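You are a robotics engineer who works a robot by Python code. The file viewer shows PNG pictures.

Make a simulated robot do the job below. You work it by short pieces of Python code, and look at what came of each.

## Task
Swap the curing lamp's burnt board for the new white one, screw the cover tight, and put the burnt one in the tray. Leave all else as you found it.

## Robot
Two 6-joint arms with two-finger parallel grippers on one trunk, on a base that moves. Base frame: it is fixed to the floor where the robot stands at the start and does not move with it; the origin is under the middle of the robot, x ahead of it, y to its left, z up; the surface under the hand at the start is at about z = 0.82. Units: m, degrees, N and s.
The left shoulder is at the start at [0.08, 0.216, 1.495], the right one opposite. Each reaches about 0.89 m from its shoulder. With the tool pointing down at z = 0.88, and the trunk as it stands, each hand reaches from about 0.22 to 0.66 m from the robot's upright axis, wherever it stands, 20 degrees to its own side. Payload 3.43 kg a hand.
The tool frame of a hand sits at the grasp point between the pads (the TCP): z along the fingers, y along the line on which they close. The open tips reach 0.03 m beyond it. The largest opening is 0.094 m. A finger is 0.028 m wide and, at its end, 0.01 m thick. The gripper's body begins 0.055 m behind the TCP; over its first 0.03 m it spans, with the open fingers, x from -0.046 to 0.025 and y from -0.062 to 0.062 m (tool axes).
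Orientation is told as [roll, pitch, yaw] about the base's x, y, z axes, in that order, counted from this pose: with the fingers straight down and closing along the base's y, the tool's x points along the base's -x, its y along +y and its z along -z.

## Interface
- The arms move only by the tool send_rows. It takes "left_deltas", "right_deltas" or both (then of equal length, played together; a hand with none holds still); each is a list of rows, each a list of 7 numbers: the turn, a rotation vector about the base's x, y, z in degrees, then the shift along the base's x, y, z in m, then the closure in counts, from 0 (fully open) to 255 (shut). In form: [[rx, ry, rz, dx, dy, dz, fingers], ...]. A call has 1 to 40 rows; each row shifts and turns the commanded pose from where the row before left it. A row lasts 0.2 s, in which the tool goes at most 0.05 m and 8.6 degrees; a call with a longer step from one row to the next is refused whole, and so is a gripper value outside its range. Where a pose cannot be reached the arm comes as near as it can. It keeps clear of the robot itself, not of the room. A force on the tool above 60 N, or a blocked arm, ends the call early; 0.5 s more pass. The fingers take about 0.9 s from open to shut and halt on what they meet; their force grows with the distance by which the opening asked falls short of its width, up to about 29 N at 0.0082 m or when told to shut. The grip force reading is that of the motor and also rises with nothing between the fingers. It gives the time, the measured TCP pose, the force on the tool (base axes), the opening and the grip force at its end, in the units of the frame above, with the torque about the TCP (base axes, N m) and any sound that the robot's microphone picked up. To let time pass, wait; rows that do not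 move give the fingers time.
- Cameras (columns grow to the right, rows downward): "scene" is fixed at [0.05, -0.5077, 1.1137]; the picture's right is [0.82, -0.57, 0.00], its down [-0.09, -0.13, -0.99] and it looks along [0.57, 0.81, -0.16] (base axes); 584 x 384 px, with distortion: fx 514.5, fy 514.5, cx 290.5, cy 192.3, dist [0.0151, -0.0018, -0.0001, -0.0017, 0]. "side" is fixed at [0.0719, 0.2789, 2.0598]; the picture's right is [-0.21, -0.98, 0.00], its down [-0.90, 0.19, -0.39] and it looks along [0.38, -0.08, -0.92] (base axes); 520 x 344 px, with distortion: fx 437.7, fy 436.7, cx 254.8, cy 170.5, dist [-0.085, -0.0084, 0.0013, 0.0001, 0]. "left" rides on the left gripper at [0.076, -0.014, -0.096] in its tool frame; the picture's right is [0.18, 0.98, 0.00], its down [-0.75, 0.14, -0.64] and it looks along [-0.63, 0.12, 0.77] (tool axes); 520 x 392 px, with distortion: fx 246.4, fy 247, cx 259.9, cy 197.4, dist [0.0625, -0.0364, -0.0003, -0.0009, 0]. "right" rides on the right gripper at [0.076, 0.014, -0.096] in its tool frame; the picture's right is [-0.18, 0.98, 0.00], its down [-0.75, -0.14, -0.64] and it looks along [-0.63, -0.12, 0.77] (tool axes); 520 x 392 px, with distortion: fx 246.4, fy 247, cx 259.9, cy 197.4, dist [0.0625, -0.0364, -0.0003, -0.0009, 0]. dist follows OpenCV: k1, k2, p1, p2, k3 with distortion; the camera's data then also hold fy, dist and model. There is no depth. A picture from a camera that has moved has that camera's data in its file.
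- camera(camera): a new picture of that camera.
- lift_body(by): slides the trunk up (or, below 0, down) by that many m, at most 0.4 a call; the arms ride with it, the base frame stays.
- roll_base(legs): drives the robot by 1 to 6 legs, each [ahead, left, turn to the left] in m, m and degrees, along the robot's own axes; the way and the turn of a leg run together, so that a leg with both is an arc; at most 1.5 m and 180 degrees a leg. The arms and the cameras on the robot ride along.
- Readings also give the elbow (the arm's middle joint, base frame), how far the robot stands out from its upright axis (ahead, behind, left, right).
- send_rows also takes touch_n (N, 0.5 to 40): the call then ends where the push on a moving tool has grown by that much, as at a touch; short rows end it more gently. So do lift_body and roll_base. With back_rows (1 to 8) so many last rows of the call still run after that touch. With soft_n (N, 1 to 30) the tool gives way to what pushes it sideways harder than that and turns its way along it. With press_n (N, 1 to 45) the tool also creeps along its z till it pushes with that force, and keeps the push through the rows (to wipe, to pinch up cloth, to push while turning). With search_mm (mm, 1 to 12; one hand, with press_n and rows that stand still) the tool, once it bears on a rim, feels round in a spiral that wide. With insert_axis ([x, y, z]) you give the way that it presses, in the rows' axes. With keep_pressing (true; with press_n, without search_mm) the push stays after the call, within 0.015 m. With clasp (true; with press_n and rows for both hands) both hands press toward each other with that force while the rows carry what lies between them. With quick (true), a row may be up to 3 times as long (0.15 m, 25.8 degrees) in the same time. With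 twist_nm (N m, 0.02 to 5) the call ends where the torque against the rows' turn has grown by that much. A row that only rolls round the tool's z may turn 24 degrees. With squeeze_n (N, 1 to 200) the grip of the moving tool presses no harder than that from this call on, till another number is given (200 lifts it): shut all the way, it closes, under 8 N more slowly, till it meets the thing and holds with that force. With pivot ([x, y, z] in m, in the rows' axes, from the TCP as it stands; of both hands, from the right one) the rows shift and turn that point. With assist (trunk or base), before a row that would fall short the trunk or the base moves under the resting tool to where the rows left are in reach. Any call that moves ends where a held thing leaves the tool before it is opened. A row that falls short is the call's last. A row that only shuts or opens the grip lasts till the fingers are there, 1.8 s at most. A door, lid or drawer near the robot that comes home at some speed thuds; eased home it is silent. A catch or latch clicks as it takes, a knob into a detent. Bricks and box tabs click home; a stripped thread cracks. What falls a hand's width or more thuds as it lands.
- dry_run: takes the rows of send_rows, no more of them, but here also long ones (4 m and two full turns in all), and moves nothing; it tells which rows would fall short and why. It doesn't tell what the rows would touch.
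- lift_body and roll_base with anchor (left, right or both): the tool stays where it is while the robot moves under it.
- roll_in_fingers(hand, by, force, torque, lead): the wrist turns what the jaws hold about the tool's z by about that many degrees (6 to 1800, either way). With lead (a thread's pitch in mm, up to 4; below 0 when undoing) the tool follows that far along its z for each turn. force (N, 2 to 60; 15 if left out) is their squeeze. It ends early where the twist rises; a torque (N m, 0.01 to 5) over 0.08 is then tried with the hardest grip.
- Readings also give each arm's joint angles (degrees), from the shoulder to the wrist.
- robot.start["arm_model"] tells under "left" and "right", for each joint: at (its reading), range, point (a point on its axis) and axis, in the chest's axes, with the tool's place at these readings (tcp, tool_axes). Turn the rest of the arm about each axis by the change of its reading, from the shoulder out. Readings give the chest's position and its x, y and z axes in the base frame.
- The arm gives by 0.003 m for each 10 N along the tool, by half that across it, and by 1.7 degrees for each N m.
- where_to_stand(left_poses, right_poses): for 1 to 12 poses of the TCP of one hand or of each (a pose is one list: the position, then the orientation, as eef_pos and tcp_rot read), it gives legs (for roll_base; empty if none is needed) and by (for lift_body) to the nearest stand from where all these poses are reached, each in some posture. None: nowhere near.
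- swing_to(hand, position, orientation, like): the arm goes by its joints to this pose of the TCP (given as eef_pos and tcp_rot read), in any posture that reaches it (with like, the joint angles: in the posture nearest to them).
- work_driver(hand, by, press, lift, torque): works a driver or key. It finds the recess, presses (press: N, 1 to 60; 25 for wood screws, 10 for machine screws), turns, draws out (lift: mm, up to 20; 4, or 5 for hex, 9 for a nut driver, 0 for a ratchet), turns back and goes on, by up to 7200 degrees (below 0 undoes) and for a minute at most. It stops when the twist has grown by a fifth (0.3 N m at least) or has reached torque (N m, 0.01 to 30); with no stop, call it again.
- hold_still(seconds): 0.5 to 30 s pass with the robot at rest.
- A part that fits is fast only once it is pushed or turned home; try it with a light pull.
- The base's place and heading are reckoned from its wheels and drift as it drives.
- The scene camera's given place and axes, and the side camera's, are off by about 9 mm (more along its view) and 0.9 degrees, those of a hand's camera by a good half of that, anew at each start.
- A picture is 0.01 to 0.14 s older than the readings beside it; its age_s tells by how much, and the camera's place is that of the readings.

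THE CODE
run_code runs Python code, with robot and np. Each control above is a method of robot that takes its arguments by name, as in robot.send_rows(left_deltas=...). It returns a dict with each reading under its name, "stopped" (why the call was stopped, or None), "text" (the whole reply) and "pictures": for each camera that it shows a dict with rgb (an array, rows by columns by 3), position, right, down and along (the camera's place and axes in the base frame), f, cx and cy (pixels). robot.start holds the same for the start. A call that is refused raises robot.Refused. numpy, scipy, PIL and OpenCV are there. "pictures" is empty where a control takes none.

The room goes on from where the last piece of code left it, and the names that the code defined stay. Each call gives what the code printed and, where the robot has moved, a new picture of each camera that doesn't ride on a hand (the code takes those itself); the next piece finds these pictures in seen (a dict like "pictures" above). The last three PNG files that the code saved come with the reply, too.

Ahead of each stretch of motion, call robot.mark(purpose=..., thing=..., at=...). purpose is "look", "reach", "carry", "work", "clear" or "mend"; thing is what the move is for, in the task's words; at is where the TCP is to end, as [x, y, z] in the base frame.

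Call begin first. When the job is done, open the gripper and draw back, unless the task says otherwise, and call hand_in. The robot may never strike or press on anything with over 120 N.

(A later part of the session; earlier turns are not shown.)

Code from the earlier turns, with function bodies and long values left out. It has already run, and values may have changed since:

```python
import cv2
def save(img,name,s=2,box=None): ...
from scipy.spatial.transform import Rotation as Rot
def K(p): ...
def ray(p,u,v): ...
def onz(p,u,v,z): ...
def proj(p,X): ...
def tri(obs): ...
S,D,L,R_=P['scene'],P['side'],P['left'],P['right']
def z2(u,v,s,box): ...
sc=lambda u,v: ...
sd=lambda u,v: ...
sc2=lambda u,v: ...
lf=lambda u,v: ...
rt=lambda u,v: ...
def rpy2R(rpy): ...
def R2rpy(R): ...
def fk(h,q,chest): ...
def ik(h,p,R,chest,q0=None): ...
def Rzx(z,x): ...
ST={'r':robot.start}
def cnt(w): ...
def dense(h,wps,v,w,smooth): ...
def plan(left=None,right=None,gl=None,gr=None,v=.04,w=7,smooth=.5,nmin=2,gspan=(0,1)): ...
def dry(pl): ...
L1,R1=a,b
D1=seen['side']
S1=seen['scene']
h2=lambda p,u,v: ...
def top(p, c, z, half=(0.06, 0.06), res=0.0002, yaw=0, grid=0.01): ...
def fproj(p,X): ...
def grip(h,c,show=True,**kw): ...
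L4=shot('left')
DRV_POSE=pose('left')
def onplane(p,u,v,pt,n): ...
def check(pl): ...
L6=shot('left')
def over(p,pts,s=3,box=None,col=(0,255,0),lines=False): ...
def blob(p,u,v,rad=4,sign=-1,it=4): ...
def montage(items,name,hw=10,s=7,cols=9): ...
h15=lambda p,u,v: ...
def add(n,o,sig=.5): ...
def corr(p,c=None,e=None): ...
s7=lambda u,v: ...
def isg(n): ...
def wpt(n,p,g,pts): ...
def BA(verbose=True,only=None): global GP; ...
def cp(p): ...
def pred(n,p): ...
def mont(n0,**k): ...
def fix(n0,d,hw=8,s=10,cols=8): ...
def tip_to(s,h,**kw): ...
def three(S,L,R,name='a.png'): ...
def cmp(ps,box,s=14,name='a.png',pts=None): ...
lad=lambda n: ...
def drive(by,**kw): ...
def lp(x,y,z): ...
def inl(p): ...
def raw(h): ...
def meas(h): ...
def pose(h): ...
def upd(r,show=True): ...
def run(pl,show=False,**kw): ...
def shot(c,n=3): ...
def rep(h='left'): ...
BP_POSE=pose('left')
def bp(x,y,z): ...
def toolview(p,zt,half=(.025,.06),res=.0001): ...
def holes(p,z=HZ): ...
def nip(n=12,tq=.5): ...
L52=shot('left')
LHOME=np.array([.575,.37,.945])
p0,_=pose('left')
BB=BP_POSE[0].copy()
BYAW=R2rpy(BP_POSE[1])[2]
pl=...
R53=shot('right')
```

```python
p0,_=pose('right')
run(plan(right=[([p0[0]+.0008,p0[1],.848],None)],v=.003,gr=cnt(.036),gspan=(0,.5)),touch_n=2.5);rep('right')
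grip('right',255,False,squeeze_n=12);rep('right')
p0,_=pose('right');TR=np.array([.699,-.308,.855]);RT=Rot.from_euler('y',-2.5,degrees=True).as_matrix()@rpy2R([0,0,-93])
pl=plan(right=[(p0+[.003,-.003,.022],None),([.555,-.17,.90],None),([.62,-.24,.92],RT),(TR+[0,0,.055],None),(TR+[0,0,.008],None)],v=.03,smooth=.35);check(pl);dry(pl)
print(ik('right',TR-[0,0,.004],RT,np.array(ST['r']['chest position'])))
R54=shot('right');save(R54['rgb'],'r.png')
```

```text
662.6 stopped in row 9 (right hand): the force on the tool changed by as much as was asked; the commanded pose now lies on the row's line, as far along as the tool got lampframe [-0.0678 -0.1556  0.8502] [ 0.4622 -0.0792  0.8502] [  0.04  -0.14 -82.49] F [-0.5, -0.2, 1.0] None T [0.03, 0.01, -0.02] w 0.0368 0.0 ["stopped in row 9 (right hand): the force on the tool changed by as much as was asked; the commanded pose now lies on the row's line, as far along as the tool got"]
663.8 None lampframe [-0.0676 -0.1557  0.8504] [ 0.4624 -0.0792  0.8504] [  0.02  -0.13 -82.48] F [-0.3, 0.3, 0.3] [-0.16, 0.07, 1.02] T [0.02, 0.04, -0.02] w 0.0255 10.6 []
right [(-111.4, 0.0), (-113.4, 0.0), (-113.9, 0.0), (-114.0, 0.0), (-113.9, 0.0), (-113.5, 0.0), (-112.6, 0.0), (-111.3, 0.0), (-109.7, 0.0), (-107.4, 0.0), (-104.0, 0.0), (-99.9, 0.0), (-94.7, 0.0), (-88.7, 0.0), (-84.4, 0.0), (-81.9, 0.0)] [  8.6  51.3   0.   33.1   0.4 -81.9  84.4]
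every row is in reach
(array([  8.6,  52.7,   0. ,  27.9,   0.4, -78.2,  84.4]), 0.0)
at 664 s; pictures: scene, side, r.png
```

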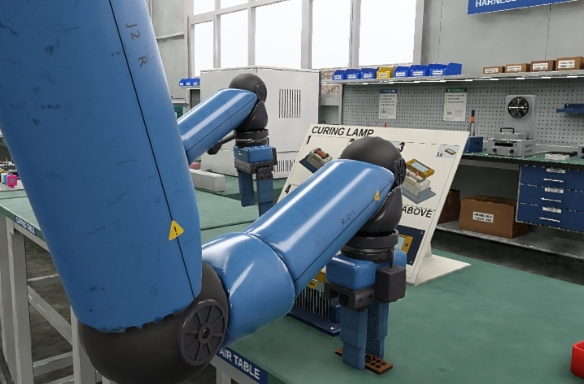

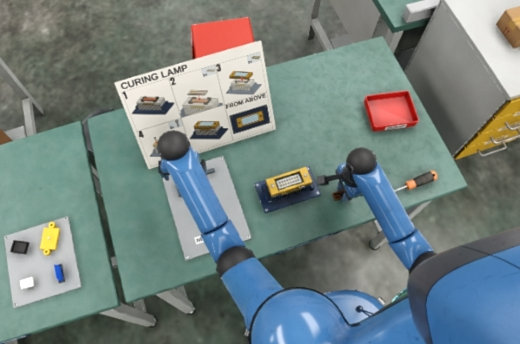

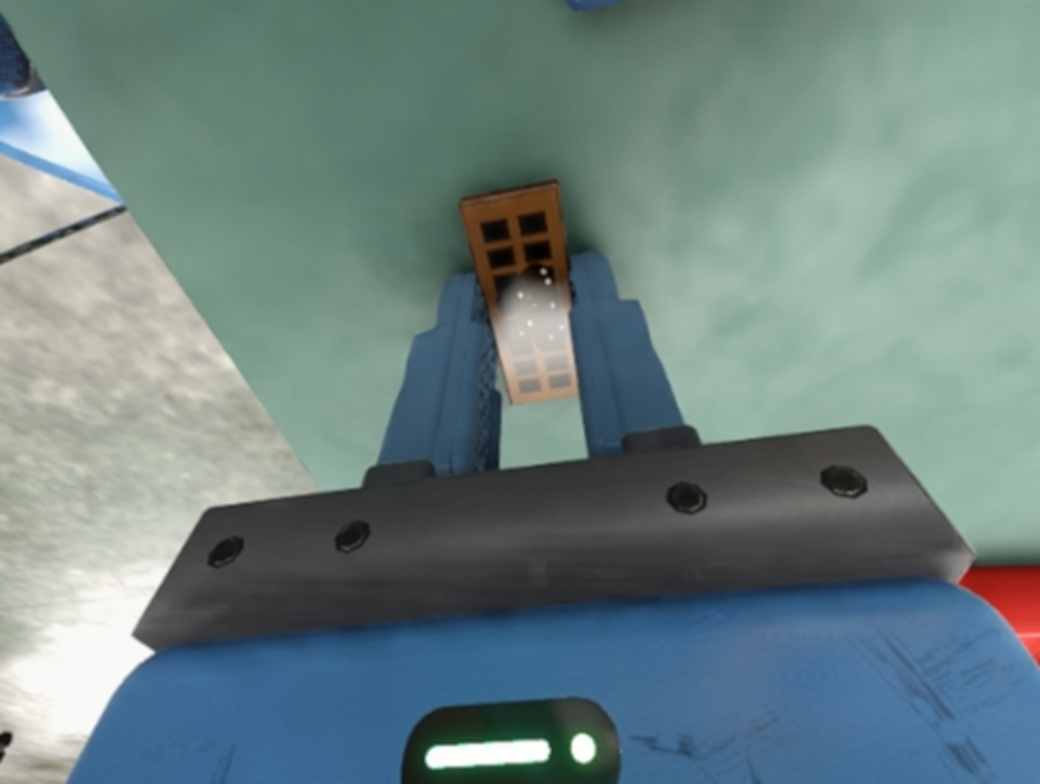

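```python
robot.mark(purpose='carry',thing='burnt board to the tray',at=list(TR))
run(pl);rep('right')
if ST['r']['stopped'] is None:
    run(plan(right=[(pose('right')[0]+[0,0,-.012],None)],v=.0025),touch_n=2.5);rep('right')
R55=shot('right');save(R55['rgb'],'r.png')
```

```text
667.4 None lampframe [ 0.1384 -0.4115  0.8625] [ 0.6983 -0.3078  0.8625] [  2.57   0.07 -93.04] F [0.2, 0.1, -0.7] None T [0.02, -0.03, 0.01] w 0.0255 10.6 []
669.2 stopped in row 6 (right hand): the force on the tool changed by as much as was asked; the commanded pose now lies on the row's line, as far along as the tool got lampframe [ 0.1389 -0.412   0.855 ] [ 0.6988 -0.3082  0.855 ] [  2.44   0.01 -92.95] F [-0.2, -0.7, 0.6] None T [0.02, 0.04, -0.03] w 0.0255 10.6 ["stopped in row 6 (right hand): the force on the tool changed by as much as was asked; the commanded pose now lies on the row's line, as far along as the tool got"]
at 669 s; pictures: scene, side, r.png
```

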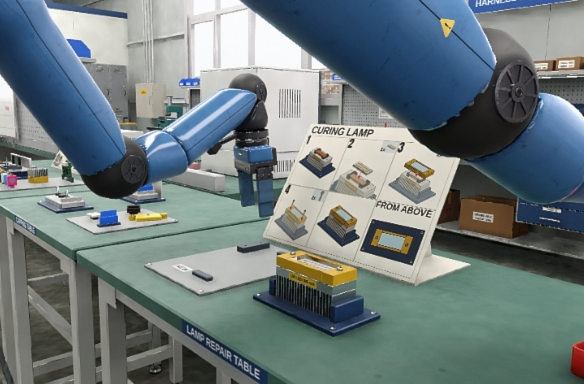

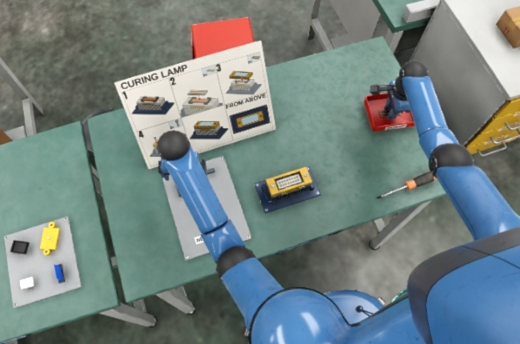

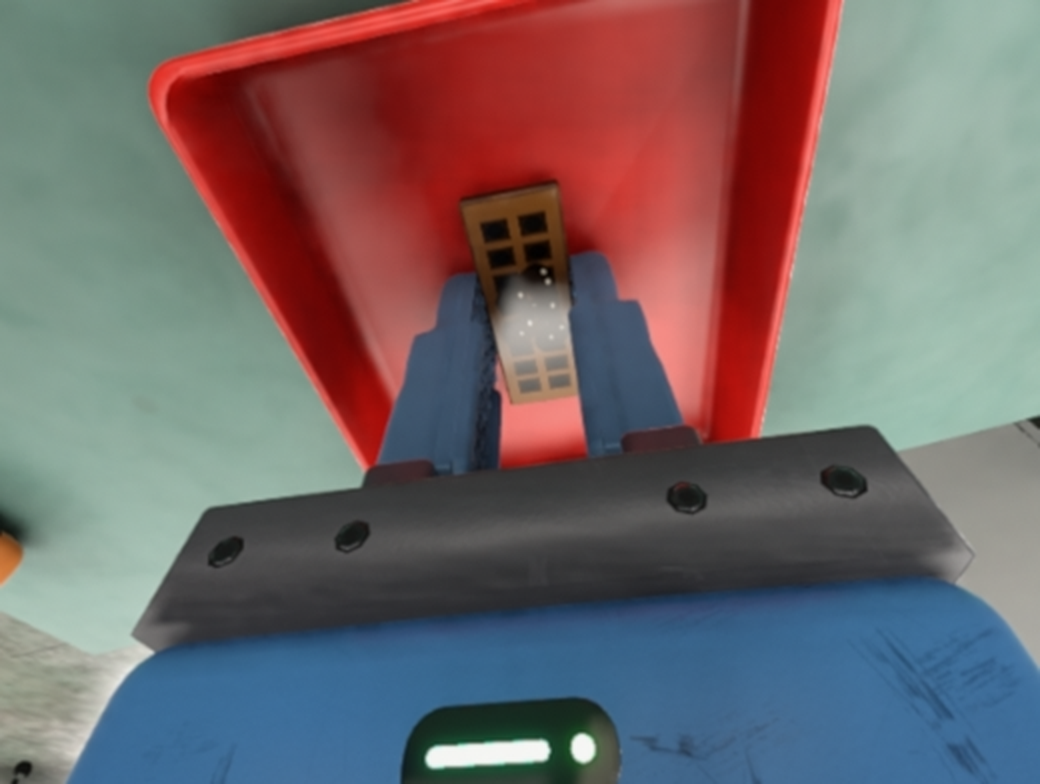

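```python
robot.mark(purpose='clear',thing='burnt board',at=[.66,-.29,1.11])
run({'right_deltas':[[0,0,0,0,0,.0004,cnt(.04)]]});p0,_=pose('right')
run(plan(right=[(p0+[0,0,.06],None),([.66,-.29,.96],None)],v=.03,gr=0,gspan=(.45,1)));rep('right')
upd(robot.lift_body(by=.15),False);rep('right');rep('left')
S60,D60,R60=shot('scene'),shot('side'),shot('right')
cmp([S1,S60],(270,240,365,305),8,'a.png');cmp([D,D60],(160,70,470,270),2.5,'b.png');save(R60['rgb'],'r.png')
```

```text
671.9 None lampframe [ 0.1026 -0.3897  0.9596] [ 0.66   -0.2906  0.9596] [  2.47   0.27 -93.05] F [0.3, -0.3, -0.3] None T [-0.03, 0.04, 0.02] w 0.0939 0.0 []
674.3 None lampframe [ 0.1022 -0.3899  1.1092] [ 0.6596 -0.2909  1.1092] [  2.29   0.44 -93.1 ] F [-0.5, -0.8, 0.5] None T [0.0, 0.01, -0.01] w 0.0939 0.0 []
674.3 None lampframe [0.0989 0.2762 1.0939] [0.5747 0.3698 1.0939] [  1.03  -5.57 -10.03] F [0.2, 0.1, -0.8] None T [0.0, 0.0, -0.01] w 0.0942 0.1 []
at 674 s; pictures: scene, side, a.png, b.png, r.png
```

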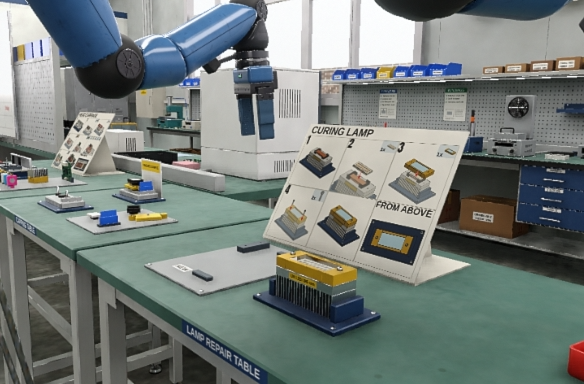

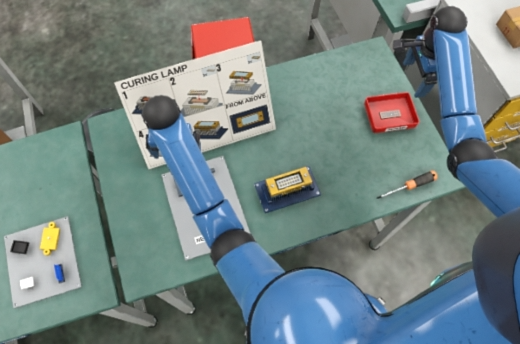

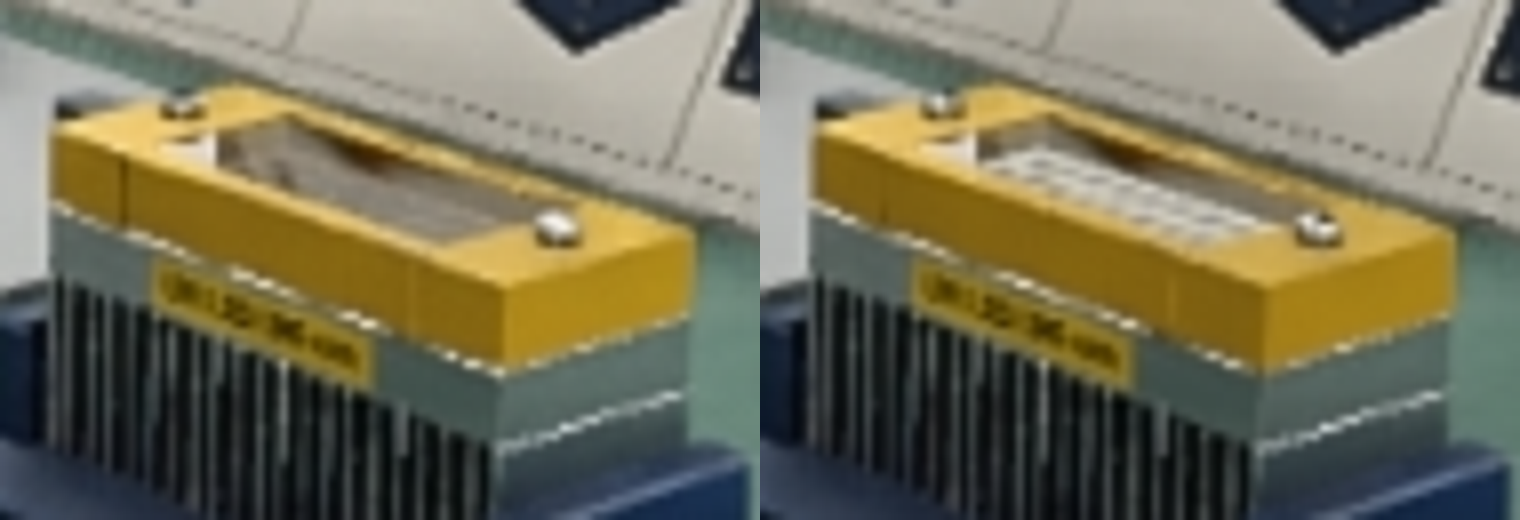

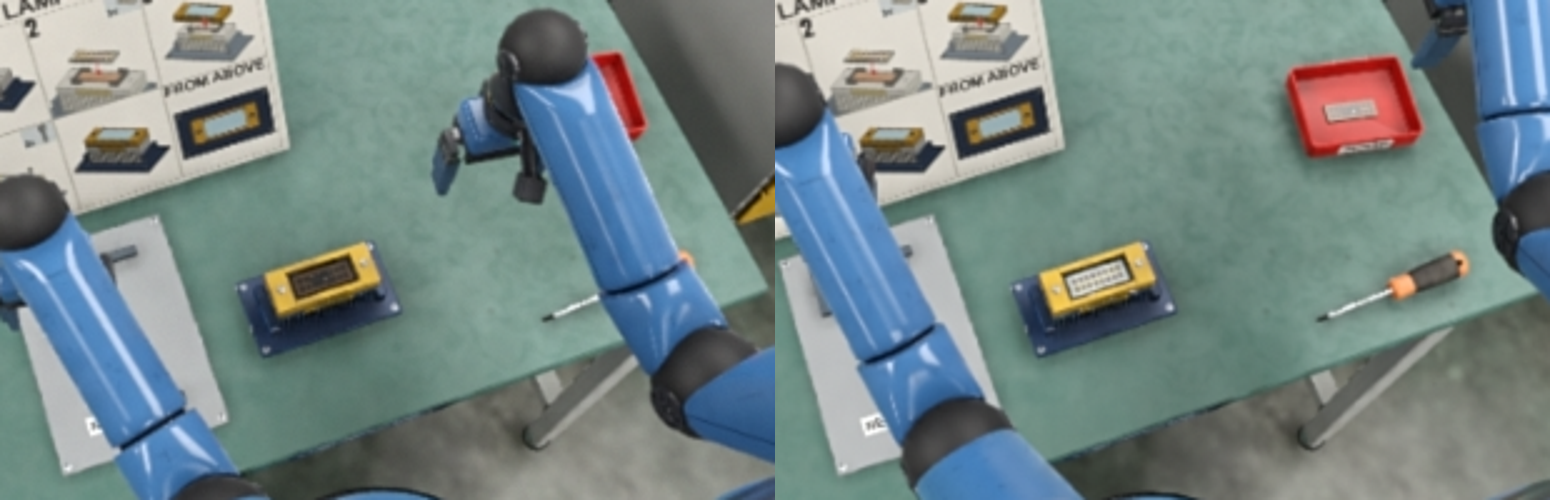

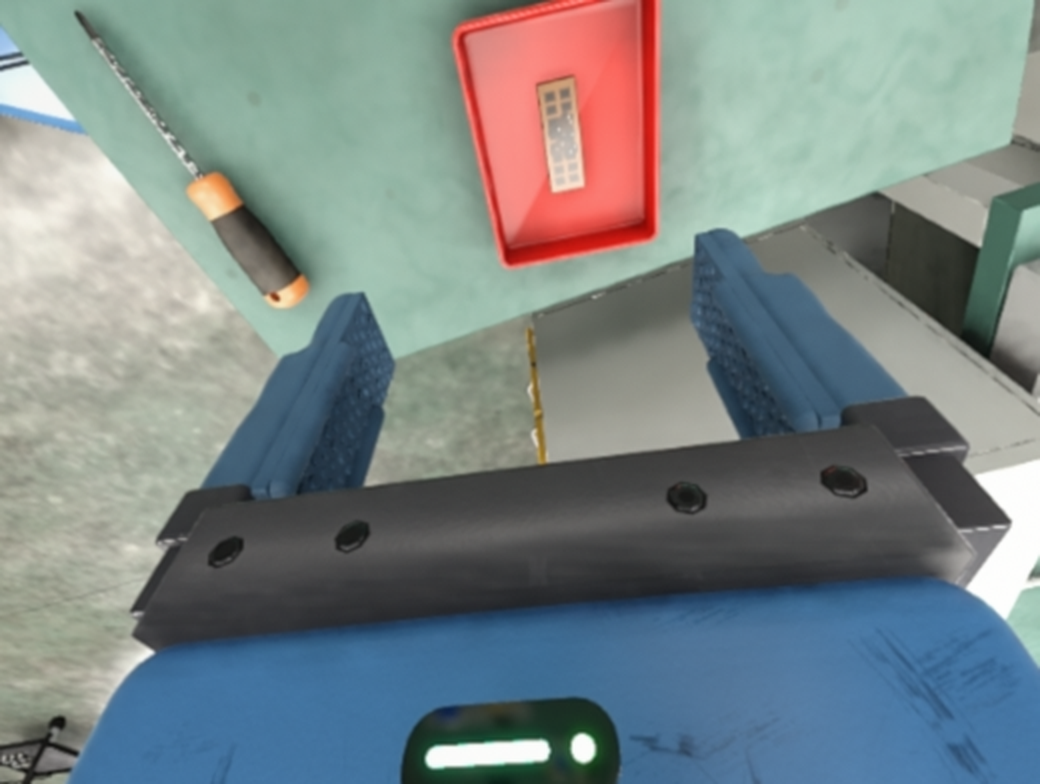

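```python
ims=[top(cp(p),(.70,-.31),.852,(.1,.11),res=.0004,grid=0) for p in (D1,D60)]
for im in ims:
    m=((im[...,0].astype(int)-im[...,1])>40).astype(np.uint8);c=max(cv2.findContours(m,cv2.RETR_EXTERNAL,cv2.CHAIN_APPROX_NONE)[0],key=cv2.contourArea);M=cv2.moments(c)
    print(.8-M['m01']/M['m00']*.0004,-.2-M['m10']/M['m00']*.0004,cv2.minAreaRect(c)[2])
save(np.hstack(ims),'a.png',1.2)
```

```text
0.6991743816926328 -0.3054580593956646 3.1798300743103027
0.6934338196555219 -0.30515982776089157 3.1264941692352295
at 674 s; pictures: a.png
```

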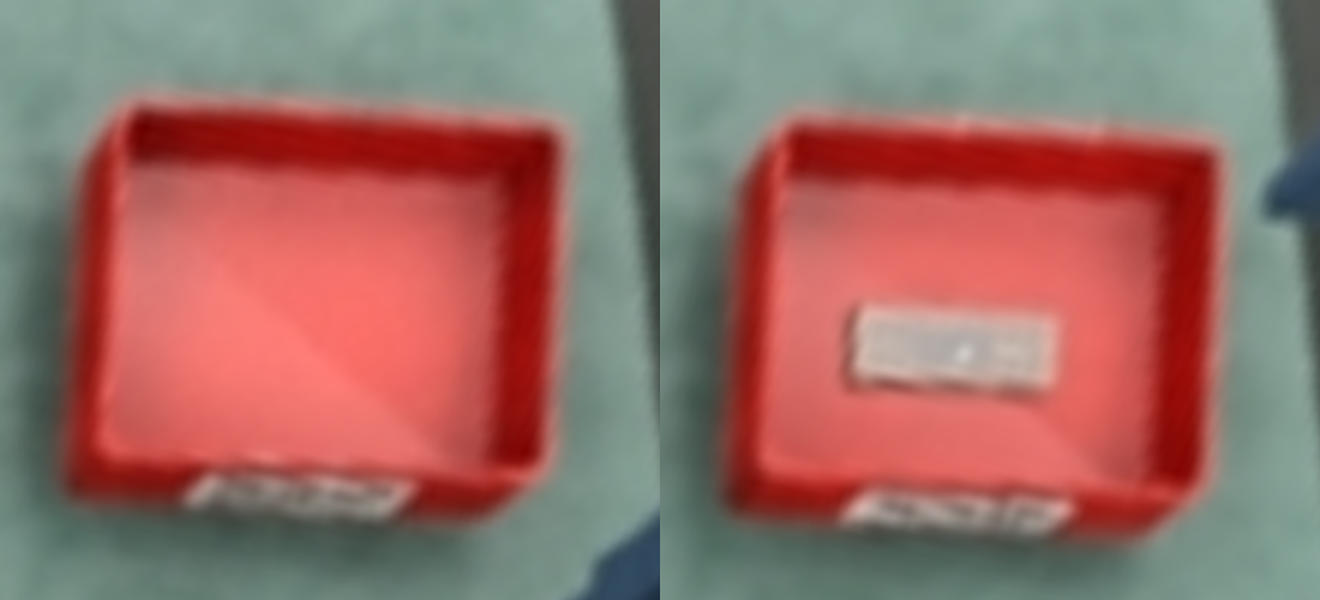

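Request:
hand_in()

```text
Handed in.
```

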